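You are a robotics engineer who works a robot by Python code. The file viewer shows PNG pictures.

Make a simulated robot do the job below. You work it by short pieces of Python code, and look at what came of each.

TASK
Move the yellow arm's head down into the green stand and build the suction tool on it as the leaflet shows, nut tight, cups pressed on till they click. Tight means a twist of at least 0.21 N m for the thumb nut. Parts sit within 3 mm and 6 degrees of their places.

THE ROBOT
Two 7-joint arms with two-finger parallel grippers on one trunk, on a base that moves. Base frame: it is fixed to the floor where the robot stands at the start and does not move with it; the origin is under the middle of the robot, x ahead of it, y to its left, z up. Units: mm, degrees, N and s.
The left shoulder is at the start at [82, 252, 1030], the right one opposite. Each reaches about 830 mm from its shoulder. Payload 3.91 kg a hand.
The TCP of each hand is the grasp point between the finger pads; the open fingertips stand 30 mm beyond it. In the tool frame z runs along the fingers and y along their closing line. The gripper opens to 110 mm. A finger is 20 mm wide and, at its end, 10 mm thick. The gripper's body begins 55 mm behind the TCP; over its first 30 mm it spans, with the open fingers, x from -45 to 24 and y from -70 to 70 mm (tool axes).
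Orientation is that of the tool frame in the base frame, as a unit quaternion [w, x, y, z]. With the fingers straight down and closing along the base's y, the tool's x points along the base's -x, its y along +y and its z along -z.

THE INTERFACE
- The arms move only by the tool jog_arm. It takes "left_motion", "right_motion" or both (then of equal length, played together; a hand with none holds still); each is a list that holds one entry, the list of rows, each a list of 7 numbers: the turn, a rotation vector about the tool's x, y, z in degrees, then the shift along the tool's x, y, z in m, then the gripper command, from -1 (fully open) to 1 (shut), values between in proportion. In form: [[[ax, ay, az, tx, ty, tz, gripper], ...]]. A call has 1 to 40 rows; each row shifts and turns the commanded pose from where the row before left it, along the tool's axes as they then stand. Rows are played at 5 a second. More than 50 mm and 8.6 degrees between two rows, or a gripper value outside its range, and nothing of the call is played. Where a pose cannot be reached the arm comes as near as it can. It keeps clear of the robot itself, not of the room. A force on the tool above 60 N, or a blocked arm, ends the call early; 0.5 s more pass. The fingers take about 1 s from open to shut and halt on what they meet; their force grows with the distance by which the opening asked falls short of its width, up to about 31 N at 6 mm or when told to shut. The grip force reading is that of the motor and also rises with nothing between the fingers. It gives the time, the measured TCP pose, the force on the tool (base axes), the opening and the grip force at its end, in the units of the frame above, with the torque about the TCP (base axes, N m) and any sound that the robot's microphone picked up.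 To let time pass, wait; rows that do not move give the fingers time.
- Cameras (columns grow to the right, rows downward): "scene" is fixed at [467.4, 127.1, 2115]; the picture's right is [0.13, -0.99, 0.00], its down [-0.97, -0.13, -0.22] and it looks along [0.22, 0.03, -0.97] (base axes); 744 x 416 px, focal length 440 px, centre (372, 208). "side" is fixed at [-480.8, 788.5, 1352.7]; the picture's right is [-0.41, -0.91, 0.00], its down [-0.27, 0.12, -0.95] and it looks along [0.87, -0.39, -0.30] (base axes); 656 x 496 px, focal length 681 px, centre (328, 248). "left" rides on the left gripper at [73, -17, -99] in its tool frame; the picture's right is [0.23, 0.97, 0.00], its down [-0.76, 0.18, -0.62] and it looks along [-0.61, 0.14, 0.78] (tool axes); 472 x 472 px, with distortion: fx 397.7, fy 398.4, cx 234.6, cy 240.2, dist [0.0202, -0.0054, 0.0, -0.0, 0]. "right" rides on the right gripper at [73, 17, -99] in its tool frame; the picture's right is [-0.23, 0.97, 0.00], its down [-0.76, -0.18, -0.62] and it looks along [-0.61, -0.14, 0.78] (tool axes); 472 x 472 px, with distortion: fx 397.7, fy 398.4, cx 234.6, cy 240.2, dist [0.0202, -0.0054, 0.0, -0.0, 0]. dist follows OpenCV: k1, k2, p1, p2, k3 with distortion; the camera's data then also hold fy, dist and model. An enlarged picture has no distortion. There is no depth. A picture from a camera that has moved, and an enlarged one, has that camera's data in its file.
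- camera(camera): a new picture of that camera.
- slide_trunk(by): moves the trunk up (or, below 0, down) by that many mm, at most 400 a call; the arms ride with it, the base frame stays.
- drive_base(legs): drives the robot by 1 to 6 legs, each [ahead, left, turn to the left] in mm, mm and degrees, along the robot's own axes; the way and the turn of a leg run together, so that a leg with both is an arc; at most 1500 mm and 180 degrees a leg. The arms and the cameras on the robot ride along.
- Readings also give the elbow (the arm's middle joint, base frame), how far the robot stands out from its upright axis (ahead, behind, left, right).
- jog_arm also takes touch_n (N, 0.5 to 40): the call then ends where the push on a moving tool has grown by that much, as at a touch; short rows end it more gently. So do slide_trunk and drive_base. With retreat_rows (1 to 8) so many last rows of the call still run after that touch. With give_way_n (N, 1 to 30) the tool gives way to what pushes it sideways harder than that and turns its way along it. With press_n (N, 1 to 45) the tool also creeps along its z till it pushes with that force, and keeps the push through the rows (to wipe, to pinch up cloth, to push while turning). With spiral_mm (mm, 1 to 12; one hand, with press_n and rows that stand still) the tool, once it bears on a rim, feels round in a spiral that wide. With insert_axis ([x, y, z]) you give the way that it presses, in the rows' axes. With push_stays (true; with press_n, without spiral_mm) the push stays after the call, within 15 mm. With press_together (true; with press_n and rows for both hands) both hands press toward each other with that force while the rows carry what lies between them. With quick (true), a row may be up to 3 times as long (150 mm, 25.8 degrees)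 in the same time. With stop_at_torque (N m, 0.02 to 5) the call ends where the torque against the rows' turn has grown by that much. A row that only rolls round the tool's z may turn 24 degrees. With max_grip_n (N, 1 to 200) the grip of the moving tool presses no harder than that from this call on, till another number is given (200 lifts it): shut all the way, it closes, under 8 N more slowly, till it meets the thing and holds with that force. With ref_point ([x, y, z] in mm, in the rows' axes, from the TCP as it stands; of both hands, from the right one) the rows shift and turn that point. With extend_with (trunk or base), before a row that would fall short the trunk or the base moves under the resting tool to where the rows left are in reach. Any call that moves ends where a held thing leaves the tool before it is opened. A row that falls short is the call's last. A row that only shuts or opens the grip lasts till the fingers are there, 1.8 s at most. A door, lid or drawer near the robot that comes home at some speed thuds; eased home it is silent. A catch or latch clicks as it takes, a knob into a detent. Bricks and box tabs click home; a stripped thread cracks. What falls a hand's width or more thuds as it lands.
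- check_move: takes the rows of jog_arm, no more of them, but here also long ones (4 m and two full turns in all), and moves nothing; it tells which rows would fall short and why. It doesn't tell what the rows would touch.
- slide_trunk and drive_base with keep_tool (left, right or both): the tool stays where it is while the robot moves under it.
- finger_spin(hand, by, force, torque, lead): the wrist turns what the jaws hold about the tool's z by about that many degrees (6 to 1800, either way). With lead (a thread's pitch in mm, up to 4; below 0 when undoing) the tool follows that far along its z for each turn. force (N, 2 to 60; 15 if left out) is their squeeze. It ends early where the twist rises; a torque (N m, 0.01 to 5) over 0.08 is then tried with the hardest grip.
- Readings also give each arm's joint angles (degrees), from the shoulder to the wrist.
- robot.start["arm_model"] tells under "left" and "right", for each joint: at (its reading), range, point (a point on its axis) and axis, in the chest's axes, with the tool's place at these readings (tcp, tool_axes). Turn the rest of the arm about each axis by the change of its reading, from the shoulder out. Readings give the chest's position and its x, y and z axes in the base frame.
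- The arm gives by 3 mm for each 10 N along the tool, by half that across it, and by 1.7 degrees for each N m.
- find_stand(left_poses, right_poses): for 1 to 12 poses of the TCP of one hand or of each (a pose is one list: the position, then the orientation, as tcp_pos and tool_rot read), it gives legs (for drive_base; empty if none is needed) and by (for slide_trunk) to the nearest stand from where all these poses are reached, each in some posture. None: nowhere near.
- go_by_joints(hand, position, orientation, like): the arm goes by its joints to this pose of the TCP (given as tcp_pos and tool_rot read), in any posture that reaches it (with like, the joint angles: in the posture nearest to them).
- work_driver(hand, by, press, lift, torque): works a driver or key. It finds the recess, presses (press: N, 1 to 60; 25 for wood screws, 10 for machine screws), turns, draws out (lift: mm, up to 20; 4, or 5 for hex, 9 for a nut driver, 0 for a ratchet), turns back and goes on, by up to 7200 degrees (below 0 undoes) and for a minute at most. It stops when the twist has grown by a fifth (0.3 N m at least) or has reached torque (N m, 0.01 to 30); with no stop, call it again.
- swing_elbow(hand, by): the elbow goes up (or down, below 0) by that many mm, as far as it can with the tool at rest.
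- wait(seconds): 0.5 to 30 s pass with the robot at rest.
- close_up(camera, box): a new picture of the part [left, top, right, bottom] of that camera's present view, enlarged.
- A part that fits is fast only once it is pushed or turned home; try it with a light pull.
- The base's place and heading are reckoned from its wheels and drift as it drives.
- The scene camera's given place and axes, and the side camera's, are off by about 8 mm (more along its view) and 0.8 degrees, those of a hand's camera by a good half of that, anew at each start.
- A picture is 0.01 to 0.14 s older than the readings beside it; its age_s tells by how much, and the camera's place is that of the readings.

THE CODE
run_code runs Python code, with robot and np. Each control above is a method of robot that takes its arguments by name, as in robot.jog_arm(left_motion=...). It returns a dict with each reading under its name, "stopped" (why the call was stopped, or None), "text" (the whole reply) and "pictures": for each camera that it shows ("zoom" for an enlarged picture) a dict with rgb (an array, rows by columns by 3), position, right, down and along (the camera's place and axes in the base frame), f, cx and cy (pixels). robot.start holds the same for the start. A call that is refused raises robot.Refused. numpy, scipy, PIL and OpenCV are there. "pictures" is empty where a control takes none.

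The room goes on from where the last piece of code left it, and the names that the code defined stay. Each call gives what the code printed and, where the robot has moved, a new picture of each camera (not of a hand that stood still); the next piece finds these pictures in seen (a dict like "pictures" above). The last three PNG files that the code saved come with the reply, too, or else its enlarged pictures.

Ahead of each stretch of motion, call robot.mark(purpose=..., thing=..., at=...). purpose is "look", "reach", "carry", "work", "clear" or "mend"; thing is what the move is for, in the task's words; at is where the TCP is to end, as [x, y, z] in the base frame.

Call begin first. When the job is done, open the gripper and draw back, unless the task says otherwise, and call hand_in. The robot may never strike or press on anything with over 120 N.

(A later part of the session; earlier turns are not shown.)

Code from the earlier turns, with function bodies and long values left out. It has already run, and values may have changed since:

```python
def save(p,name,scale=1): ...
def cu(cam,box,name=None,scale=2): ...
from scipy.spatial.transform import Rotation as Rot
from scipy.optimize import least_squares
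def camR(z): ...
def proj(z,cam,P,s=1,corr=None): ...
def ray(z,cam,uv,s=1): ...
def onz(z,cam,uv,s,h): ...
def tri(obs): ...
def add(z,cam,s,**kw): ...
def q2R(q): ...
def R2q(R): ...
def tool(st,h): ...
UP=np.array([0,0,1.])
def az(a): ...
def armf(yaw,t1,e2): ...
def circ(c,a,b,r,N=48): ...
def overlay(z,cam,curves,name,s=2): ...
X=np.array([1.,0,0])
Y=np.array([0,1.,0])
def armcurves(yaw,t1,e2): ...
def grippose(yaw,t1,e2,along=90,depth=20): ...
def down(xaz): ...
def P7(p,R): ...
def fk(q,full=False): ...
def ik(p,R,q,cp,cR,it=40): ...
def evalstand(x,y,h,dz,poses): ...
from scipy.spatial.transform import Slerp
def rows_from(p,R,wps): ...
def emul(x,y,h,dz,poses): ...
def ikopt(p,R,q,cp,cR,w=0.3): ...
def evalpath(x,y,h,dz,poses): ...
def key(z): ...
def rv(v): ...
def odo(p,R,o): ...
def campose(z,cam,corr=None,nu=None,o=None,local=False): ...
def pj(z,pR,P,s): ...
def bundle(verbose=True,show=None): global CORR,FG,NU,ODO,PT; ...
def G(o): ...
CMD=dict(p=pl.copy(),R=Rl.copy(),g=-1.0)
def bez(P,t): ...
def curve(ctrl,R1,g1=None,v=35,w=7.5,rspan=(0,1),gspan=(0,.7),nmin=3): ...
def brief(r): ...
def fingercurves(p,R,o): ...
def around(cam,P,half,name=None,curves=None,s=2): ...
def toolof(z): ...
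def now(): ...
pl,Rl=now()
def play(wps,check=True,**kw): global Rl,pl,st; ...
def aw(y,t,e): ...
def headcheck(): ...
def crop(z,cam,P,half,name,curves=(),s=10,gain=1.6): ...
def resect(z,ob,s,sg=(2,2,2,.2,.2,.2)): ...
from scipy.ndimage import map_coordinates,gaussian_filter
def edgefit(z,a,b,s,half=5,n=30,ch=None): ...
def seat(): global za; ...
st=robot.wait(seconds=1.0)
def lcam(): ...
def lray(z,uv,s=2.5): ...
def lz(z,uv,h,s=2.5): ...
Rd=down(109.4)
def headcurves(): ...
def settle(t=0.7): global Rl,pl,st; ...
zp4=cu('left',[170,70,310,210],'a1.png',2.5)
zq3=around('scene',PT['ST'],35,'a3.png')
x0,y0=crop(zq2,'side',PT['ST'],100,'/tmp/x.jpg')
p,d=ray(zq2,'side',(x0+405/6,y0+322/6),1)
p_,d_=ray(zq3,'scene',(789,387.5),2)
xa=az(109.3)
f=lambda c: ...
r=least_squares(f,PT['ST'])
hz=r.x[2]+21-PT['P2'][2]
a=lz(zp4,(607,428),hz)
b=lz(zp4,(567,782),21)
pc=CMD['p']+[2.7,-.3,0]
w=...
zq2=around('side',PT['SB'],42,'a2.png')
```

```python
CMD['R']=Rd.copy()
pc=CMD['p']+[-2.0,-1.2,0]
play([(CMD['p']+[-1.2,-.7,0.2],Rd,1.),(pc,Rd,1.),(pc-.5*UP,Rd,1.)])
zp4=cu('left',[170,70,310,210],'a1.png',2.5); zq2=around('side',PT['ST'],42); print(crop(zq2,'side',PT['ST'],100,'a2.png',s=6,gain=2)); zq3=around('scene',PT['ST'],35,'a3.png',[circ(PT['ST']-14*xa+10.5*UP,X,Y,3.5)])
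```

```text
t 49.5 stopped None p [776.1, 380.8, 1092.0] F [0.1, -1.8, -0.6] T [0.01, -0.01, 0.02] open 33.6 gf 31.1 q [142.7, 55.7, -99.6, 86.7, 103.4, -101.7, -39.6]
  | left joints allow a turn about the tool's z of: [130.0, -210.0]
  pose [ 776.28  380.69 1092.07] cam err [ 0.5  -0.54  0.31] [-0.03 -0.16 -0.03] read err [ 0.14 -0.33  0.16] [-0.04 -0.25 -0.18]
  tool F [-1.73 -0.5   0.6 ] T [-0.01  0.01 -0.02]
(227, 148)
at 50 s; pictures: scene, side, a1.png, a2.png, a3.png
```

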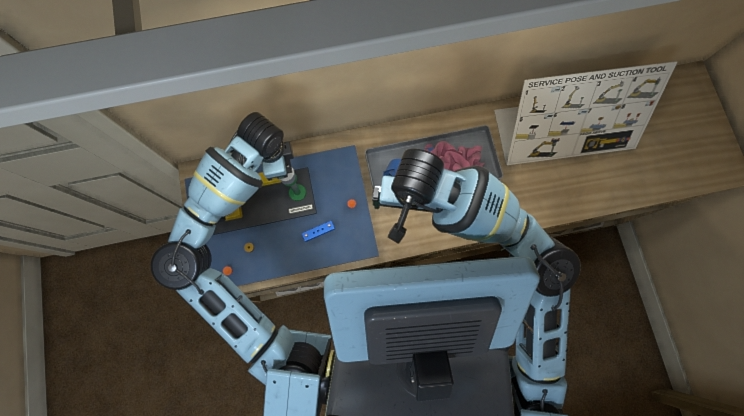

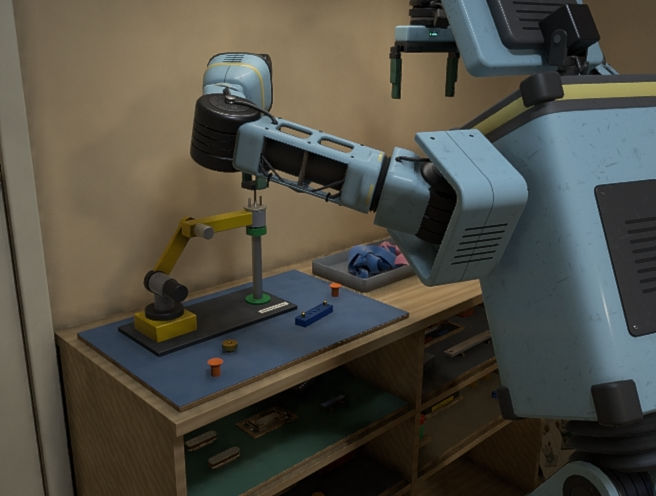

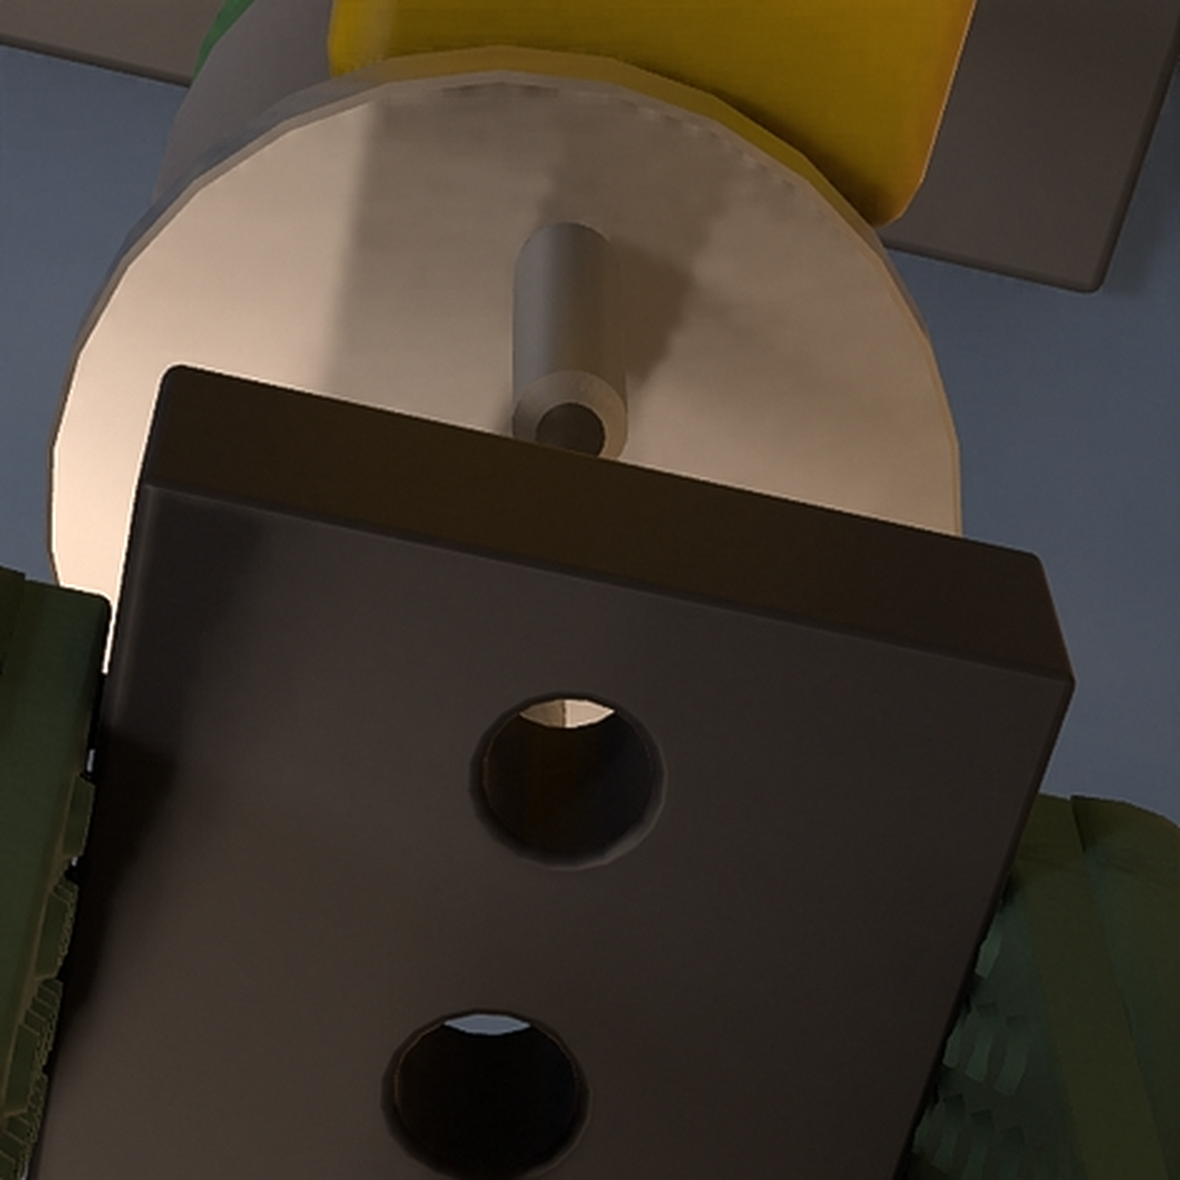

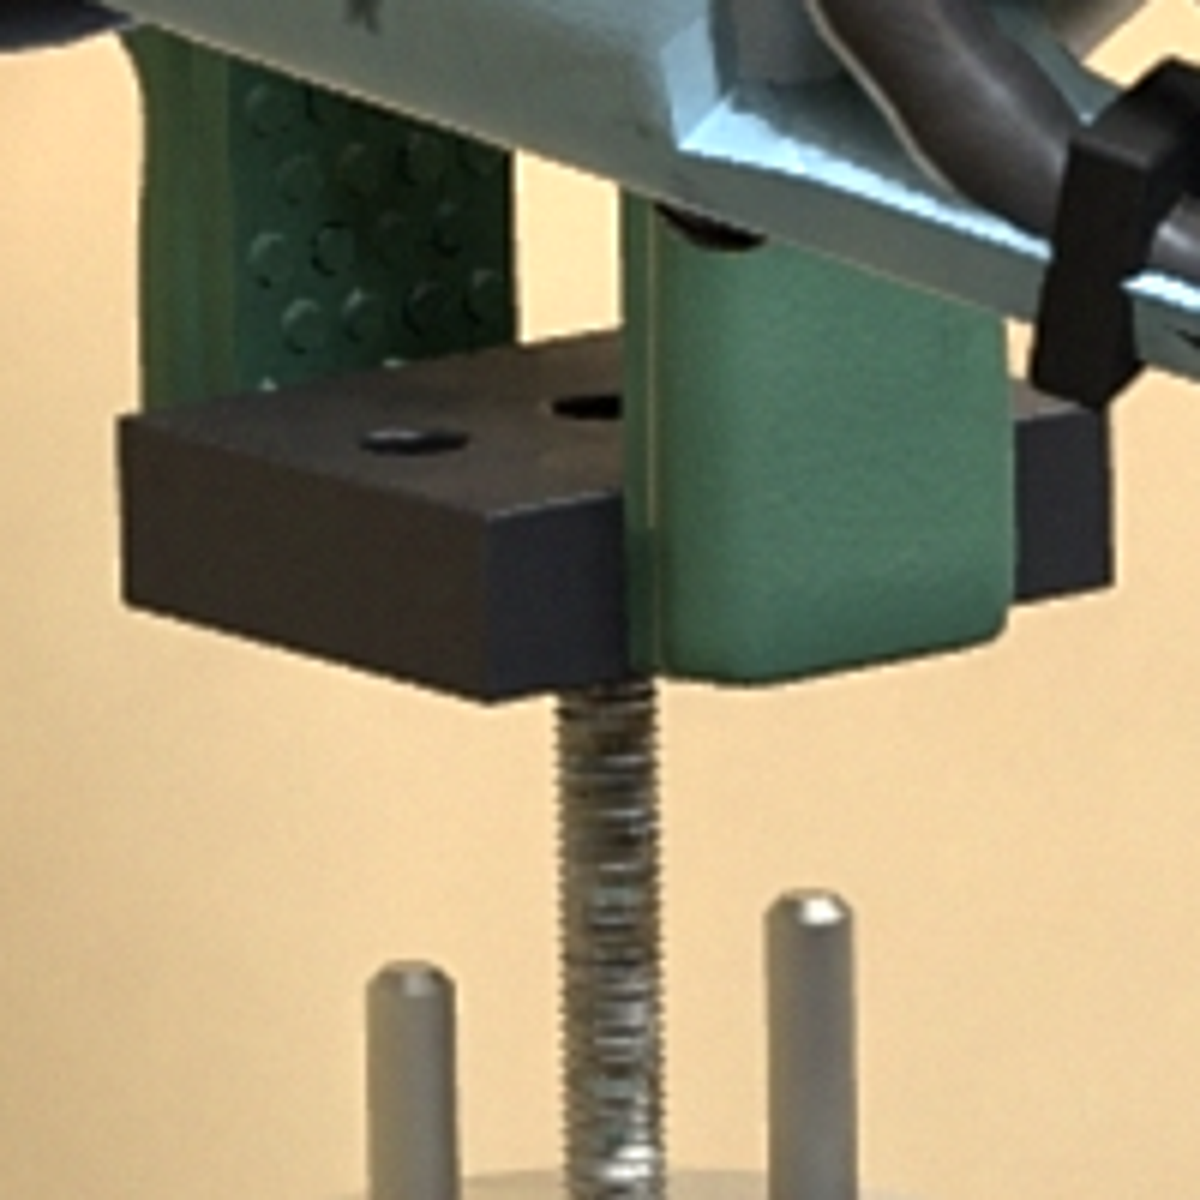

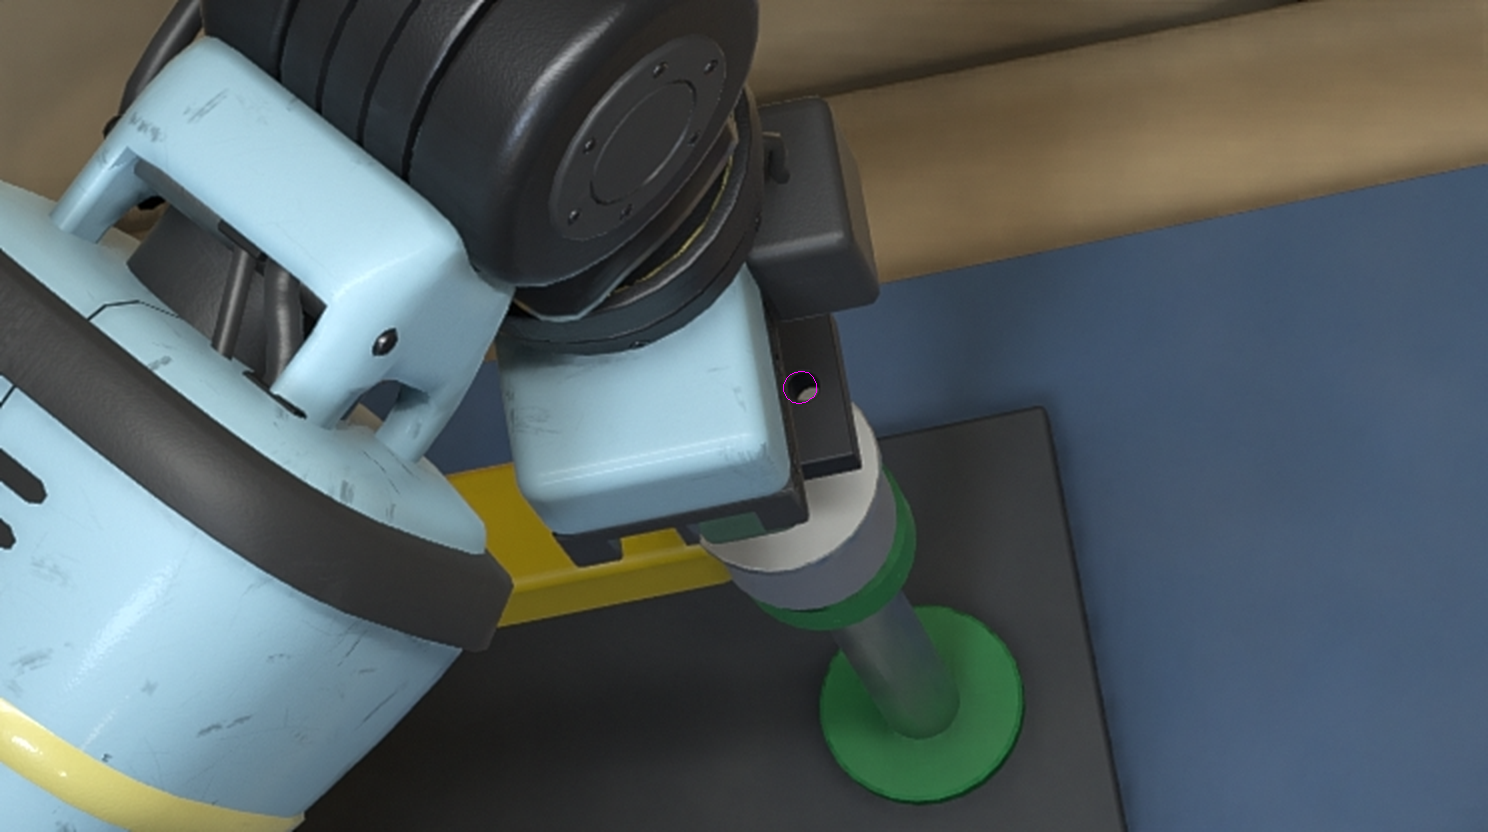

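```python
pc=CMD['p']+[0,.4,0]
w=[(pc-z*UP,Rd,1.) for z in (1.5,4,8,12,15,17,19,21,24,28,31.5,34,36,37.5,39,40.5)]
play(w,touch_n=7)
zq2=around('side',PT['SB'],42,'a2.png')
```

```text
t 53.3 stopped stopped in row 16 (left hand): the force on the tool changed by as much as was asked; the commanded pose now lies on the row's line, as far along as the tool got p [776.1, 381.5, 1053.8] F [0.2, 0.5, 0.9] T [0.02, -0.01, 0.05] open 33.6 gf 31.4 q [138.7, 57.4, -99.7, 89.7, 101.1, -98.0, -38.8]
  | left joints allow a turn about the tool's z of: [130.0, -210.0]
  | stopped in row 16 (left hand): the force on the tool changed by as much as was asked; the commanded pose now lies on the row's line, as far along as the tool got
  pose [ 776.32  381.51 1054.2 ] cam err [ 0.57 -0.01  3.26] [ 0.05 -0.22 -0.06] read err [ 0.14 -0.03  2.46] [-0.04 -0.25 -0.28]
  tool F [ 0.41  0.36 -0.9 ] T [-0.02  0.02 -0.05]
at 53 s; pictures: scene, left, side, a2.png
```

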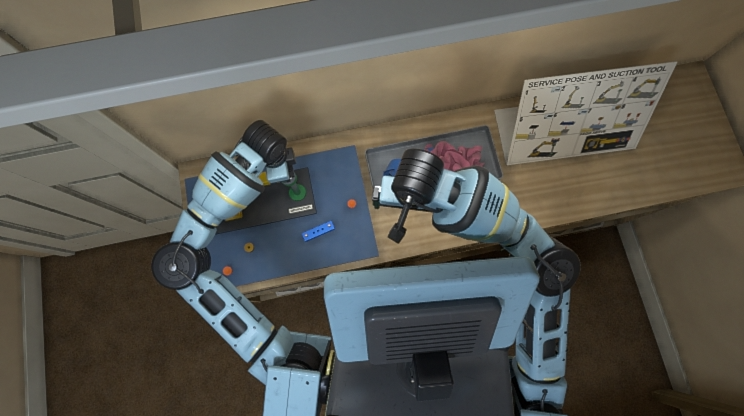

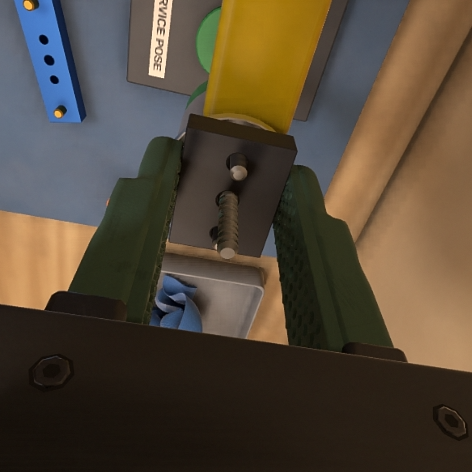

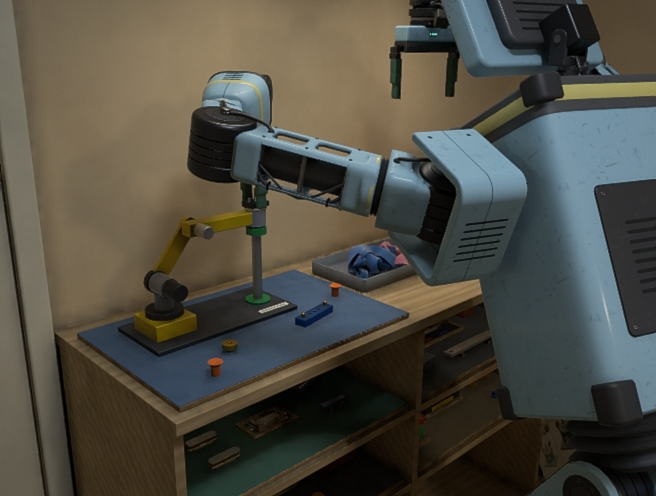

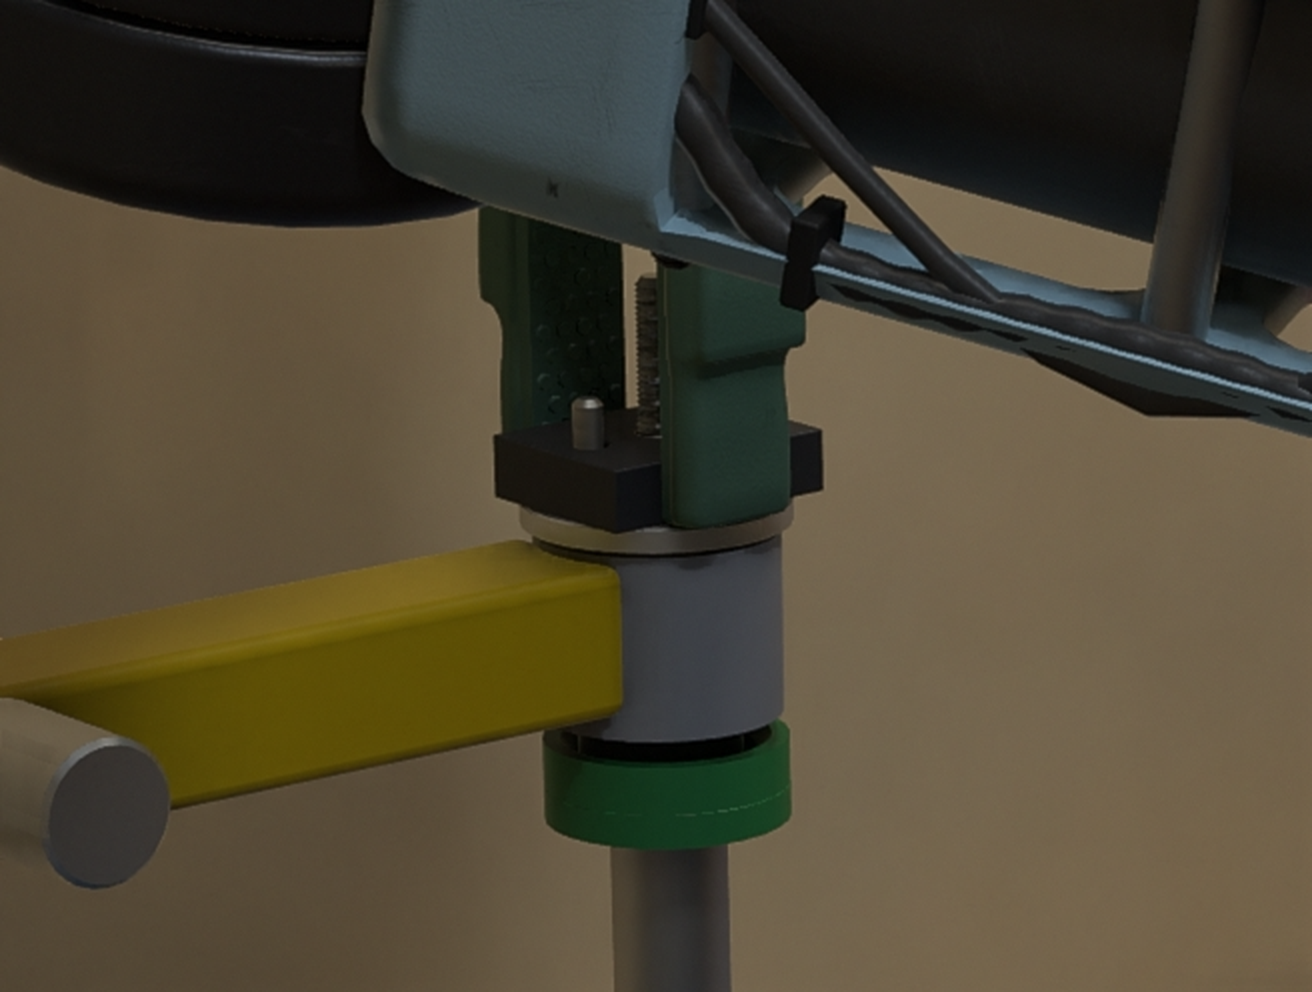

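```python
def route(pts,R1,g1=None,rad=50,v=38,w=7.5,rspan=(0.15,.85),gspan=(0.2,.7),p0=None,acc=9,v0=6,v1=4):
    P=[np.array(CMD['p'] if p0 is None else p0,float)]+[np.array(p,float) for p in pts]; R0,g0=CMD['R'],CMD['g']; g1=g0 if g1 is None else g1
    rad=[rad]*len(P) if np.isscalar(rad) else [0]+list(rad); D=[P[0]]
    for i in range(1,len(P)-1):
        a,b=P[i-1]-P[i],P[i+1]-P[i]; ra=min(rad[i],np.linalg.norm(D[-1]-P[i])); rb=min(rad[i]*1.5,np.linalg.norm(b)*.5)
        A=P[i]+a/np.linalg.norm(a)*ra; B=P[i]+b/np.linalg.norm(b)*rb
        D+=[bez([A,P[i],B],t) for t in np.linspace(0,1,20)]
    D=np.array(D+[P[-1]]); L=np.r_[0,np.cumsum(np.linalg.norm(np.diff(D,axis=0),axis=1)+1e-9)]
    s=np.linspace(0,L[-1],600); Q=np.stack([np.interp(s,L,D[:,k]) for k in range(3)],1); ds=s[1]
    kap=np.linalg.norm(gaussian_filter(Q,(6,0),order=(2,0),mode='nearest',truncate=6)-gaussian_filter(np.ones_like(Q),(6,0),order=(2,0),truncate=6)*Q,axis=1)/ds**2; kap[:30]=0;kap[-30:]=0
    u=s/s[-1]; ang=np.degrees(Rot.from_matrix(R0.T@R1).magnitude()); ru=np.clip((u-rspan[0])/(rspan[1]-rspan[0]),0,1)
    vm=np.minimum(v,np.sqrt(1.6*acc/(kap+1e-9))); vm=np.minimum(vm,w/(np.gradient(ru,ds)*ang+1e-9)); vm[0]=min(vm[0],v0); vm[-1]=min(vm[-1],v1)
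    for i in range(1,600): vm[i]=min(vm[i],np.sqrt(vm[i-1]**2+2*acc*ds))
    for i in range(598,-1,-1): vm[i]=min(vm[i],np.sqrt(vm[i+1]**2+2*acc*.7*ds))
    c=np.r_[0,np.cumsum(ds/((vm[1:]+vm[:-1])/2))]; n=int(np.ceil(c[-1])); sl=Slerp([0,1],Rot.from_matrix([R0,R1])); out=[]
    for x in np.linspace(0,c[-1],n+1)[1:]:
        uu=np.interp(x,c,u); out.append((np.array([np.interp(x,c,Q[:,k]) for k in range(3)]),sl(np.clip(np.interp(x,c,ru),0,1)).as_matrix(),g0+(g1-g0)*float(np.clip((uu-gspan[0])/(gspan[1]-gspan[0]),0,1))))
    return out
CMD['R']=Rd.copy(); p0=CMD['p'].copy()
robot.mark(purpose='clear',thing="black plate",at=(p0+55*UP).tolist())
play([(p0,Rd,G(48))])
d=PT['nL']-PT['nR']; ab=np.degrees(np.arctan2(d[1],d[0])); pg=np.r_[PT['bC'][:2],846.5]
robot.mark(purpose='reach',thing="blue bar",at=pg.tolist())
w=route([p0+66*UP,[pg[0],pg[1],1120],pg+30*UP],down(ab),G(48),rad=[28,60]); print(np.array([x[0] for x in w]).round())
play(w)
zp1=around('left',PT['bC'],150,'a1.png',[circ(PT[k],X,Y,1) for k in('bL','bC','bR','nL','nR')])
```

```text
t 53.9 stopped None p [775.5, 380.3, 1054.5] F [0.6, 1.1, 0.6] T [0.01, 0.0, 0.0] open 47.3 gf 0.1 q [138.7, 57.4, -99.7, 89.7, 101.2, -98.0, -38.6]
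  | left_mean force: [0.28, 0.1, 0.44]
  | left joints allow a turn about the tool's z of: [130.0, -210.0]
  pose [ 775.66  380.48 1054.66] cam err [-0.5  -0.85  0.61] [-0.02 -0.13 -0.12] read err [-0.82 -1.21  0.3 ] [-0.04 -0.25 -0.28]
  tool F [ 0.84  0.93 -0.6 ] T [-0.    0.01  0.  ]
[[ 776.  382. 1064.]
 [ 776.  382. 1082.]
 [ 775.  380. 1103.]
 [ 765.  373. 1115.]
 [ 746.  358. 1120.]
 [ 720.  338. 1120.]
 [ 698.  321. 1116.]
 [ 682.  309. 1102.]
 [ 671.  301. 1075.]
 [ 667.  298. 1039.]
 [ 667.  298. 1003.]
 [ 667.  298.  968.]
 [ 667.  298.  938.]
 [ 667.  298.  914.]
 [ 667.  298.  896.]
 [ 667.  298.  883.]
 [ 667.  298.  876.]]
t 57.8 stopped None p [666.0, 296.5, 876.5] F [-0.6, 0.1, -0.2] T [-0.01, 0.01, 0.0] open 47.3 gf 0.0 q [124.6, 63.2, -109.4, 121.9, 85.5, -77.2, -0.2]
  | left joints allow a turn about the tool's z of: [170.0, -170.0]
  pose [666.34 297.35 877.07] cam err [-0.67  0.48  1.13] [ 0.11 -0.04 -0.15] read err [-1.35 -1.22  0.  ] [ 0.26 -0.01 -0.26]
  tool F [ 0.4  -0.46  0.2 ] T [ 0.01 -0.    0.  ]
at 58 s; pictures: scene, left, side, a1.png
```

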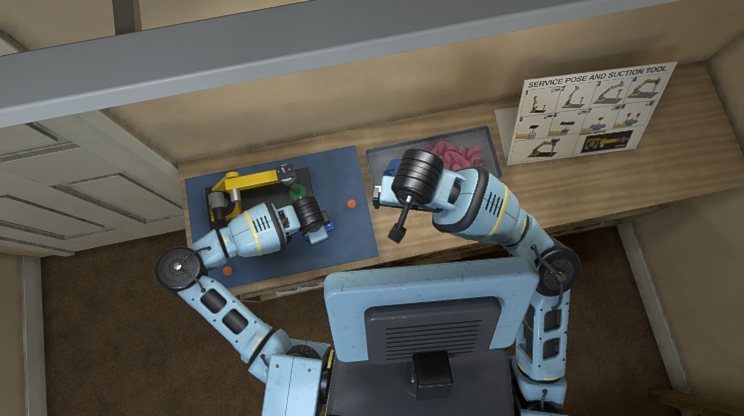

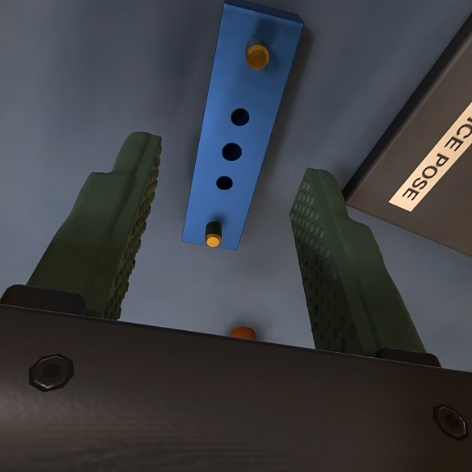

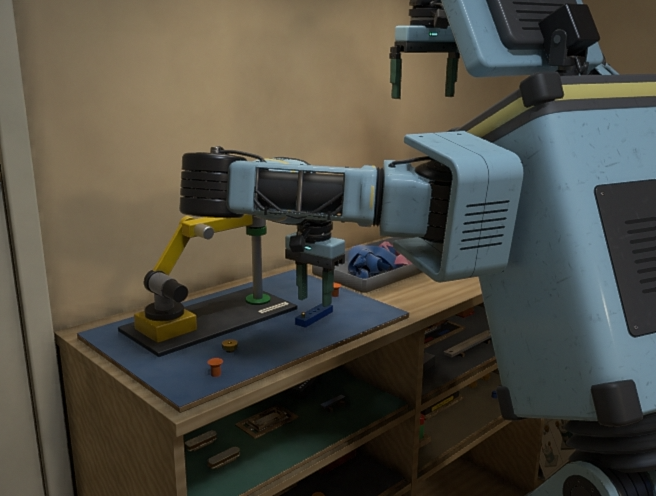

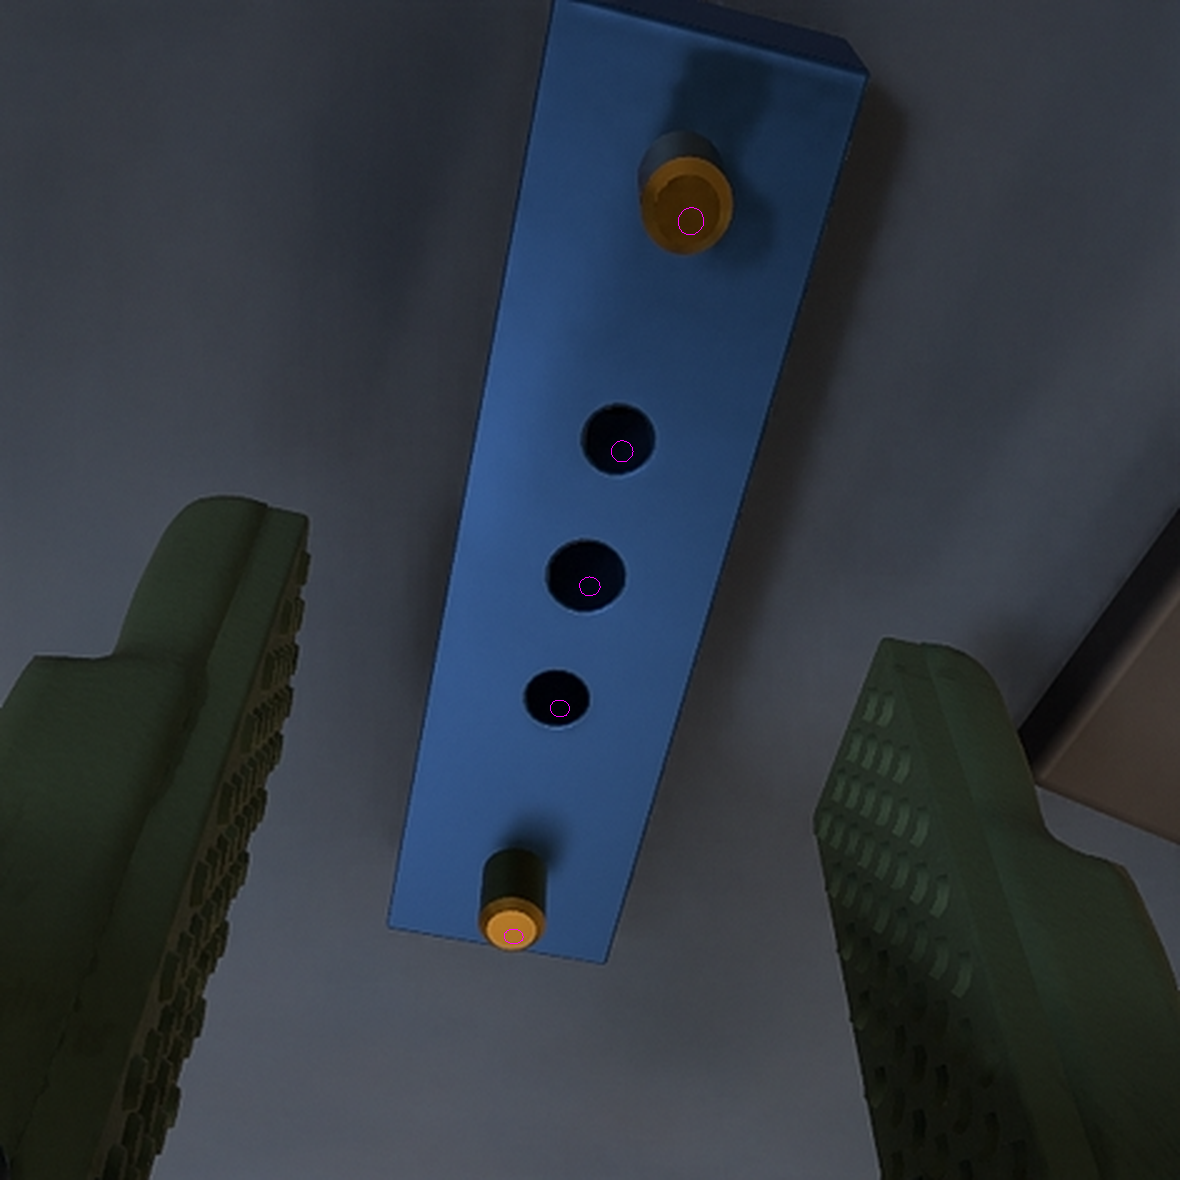

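```python
a=lz(zp1,(586,576.5),pl[2]-PT['bC'][2]); print(a)
pg=CMD['p']+CMD['R']@np.array([a[0],a[1]+.9,0])*.7-30.3*UP
play(route([pg],CMD['R'],G(40),v1=3)+[(pg,CMD['R'],1.0)])
zp3=cu('left',[100,50,370,320],'a1.png',2.5)
```

```text
[ 0.39 -0.41 49.82]
t 59.4 stopped None p [666.6, 298.6, 846.5] F [0.2, 0.5, -0.2] T [-0.03, -0.01, 0.03] open 25.8 gf 30.4 q [120.7, 62.4, -110.5, 120.6, 81.9, -74.1, 0.1]
  | left joints allow a turn about the tool's z of: [170.0, -170.0]
  pose [666.79 299.43 847.1 ] cam err [-0.51  2.14  1.5 ] [ 0.16  0.06 -0.05] read err [-0.9   0.47  0.3 ] [ 0.26 -0.01 -0.26]
  tool F [0.32 0.43 0.2 ] T [ 0.01 -0.03 -0.03]
at 59 s; pictures: scene, left, side, a1.png
```

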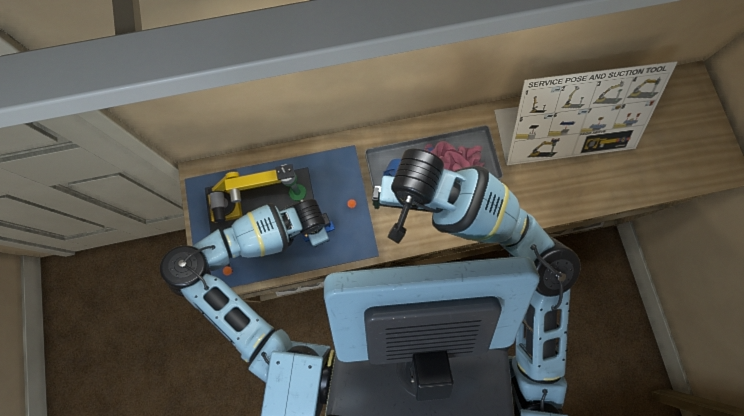

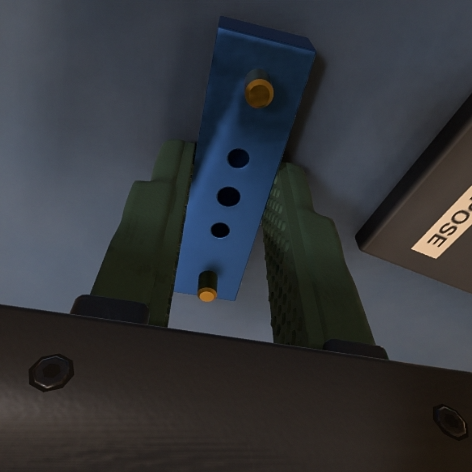

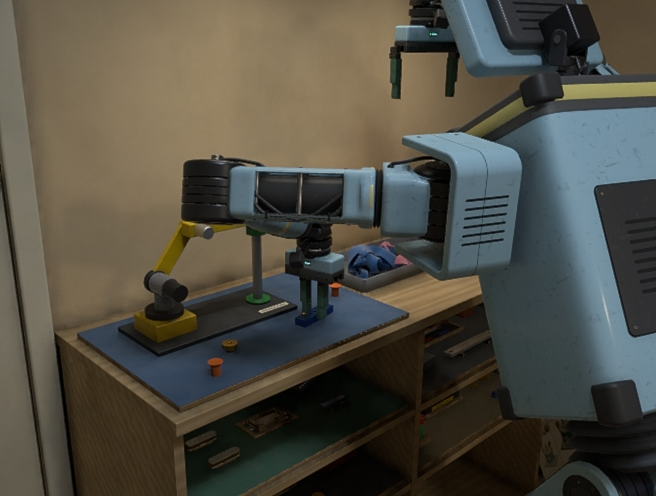

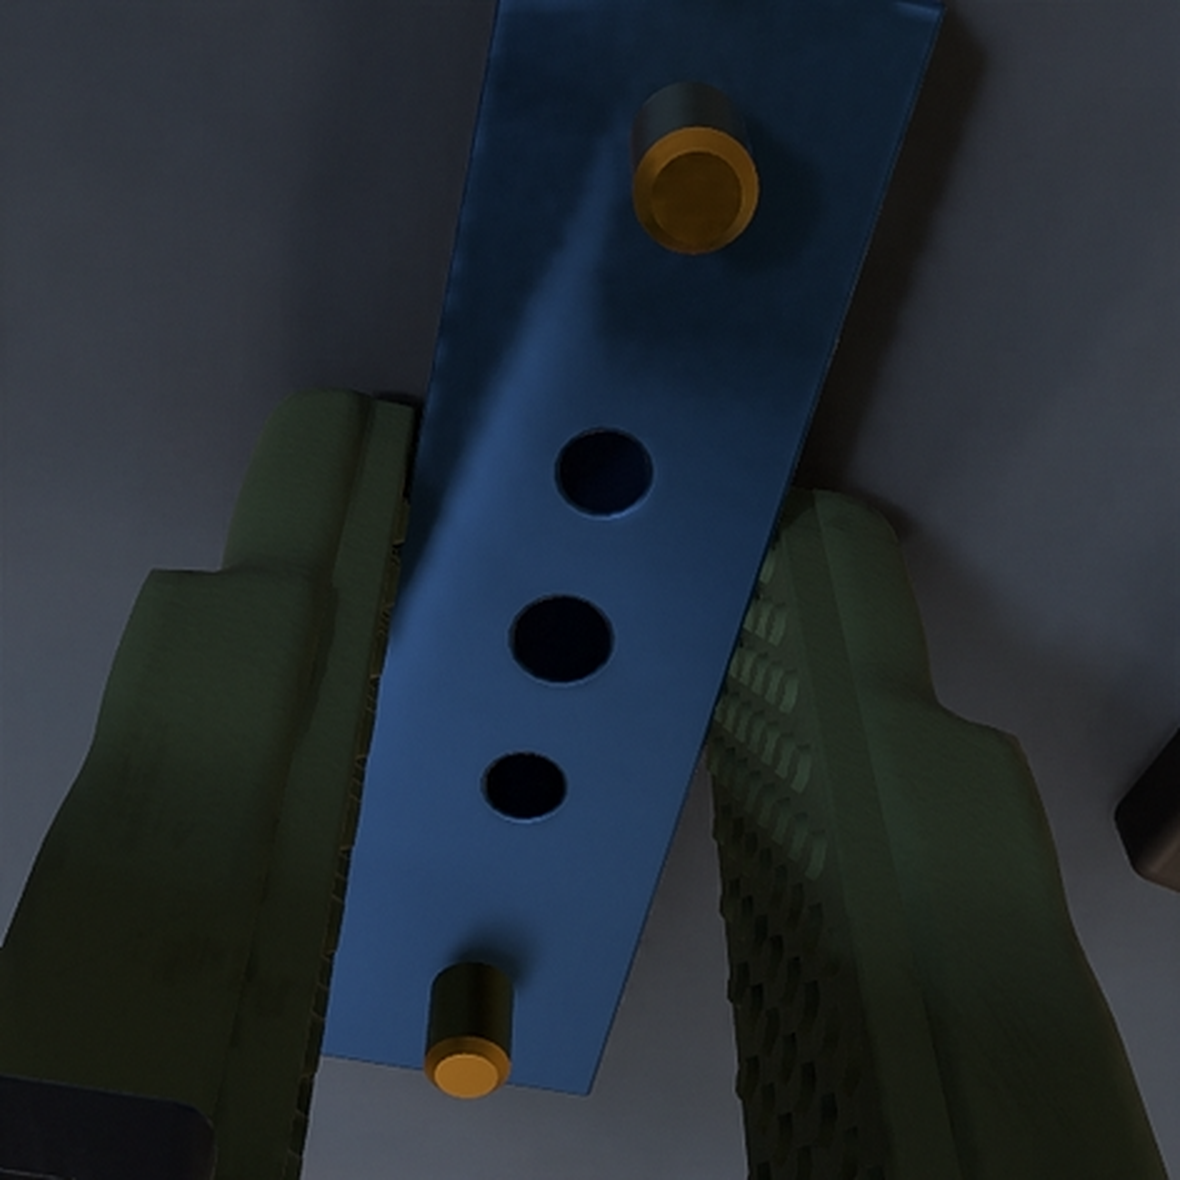

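```python
H=[lz(zp3,uv,19.7) for uv in((604,473),(561.5,640),(524,787))]; print(H,np.linalg.norm(H[0]-H[2]),np.degrees(np.arctan2(*(H[0]-H[2])[1::-1])))
ph=np.r_[(PT['ST']-Rd@H[1])[:2]+[.3,-.7],PT['ST'][2]+34.7+5]; print(ph)
robot.mark(purpose='carry',thing="blue bar",at=(ph-33*UP).tolist())
p0=CMD['p']
w=route([[p0[0],p0[1],1130],[ph[0],ph[1],1130],ph+4*UP],Rd,rad=[70,30],rspan=(.3,.8),v1=2)+[(ph+z*UP,Rd,1.) for z in(2.4,1.1,0)]
play(w)
def barcurves(c):
    return [circ(c+k*xa,X,Y,3.5) for k in(-14,14)]+[circ(c+k*xa+10*UP,X,Y,2.8) for k in(-37,37)]
def lookbar():
    global zp4,zq2,zq3
    c=np.r_[PT['ST'][:2],pl[2]+1-19.7]; C=barcurves(c)
    zp4=cu('left',[130,50,350,270],'a1.png',2.5); zq2=around('side',PT['ST'],42,'a2.png',C); zq3=around('scene',PT['ST'],35,'a3.png',C)
lookbar()
```

```text
[array([13.12, -1.15, 19.7 ]), array([-0.81, -1.11, 19.7 ]), array([-14.79,  -1.08,  19.7 ])] 27.908952615674444 -0.12508167495165928
[ 777.78  379.71 1100.79]
t 63.5 stopped None p [778.2, 379.5, 1102.8] F [0.4, 0.6, -1.0] T [0.01, 0.06, 0.02] open 25.8 gf 31.1 q [142.5, 54.7, -97.7, 85.5, 103.0, -103.7, -39.6]
  | left joints allow a turn about the tool's z of: [130.0, -210.0]
  pose [ 777.89  379.44 1102.91] cam err [-0.21 -0.32  2.22] [ 0.28 -0.03 -0.1 ] read err [ 0.42 -0.21  2.01] [ 0.25 -0.04 -0.18]
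  tool F [0.43 0.57 1.  ] T [ 0.05  0.03 -0.02]
at 64 s; pictures: scene, left, side, a1.png, a2.png, a3.png
```

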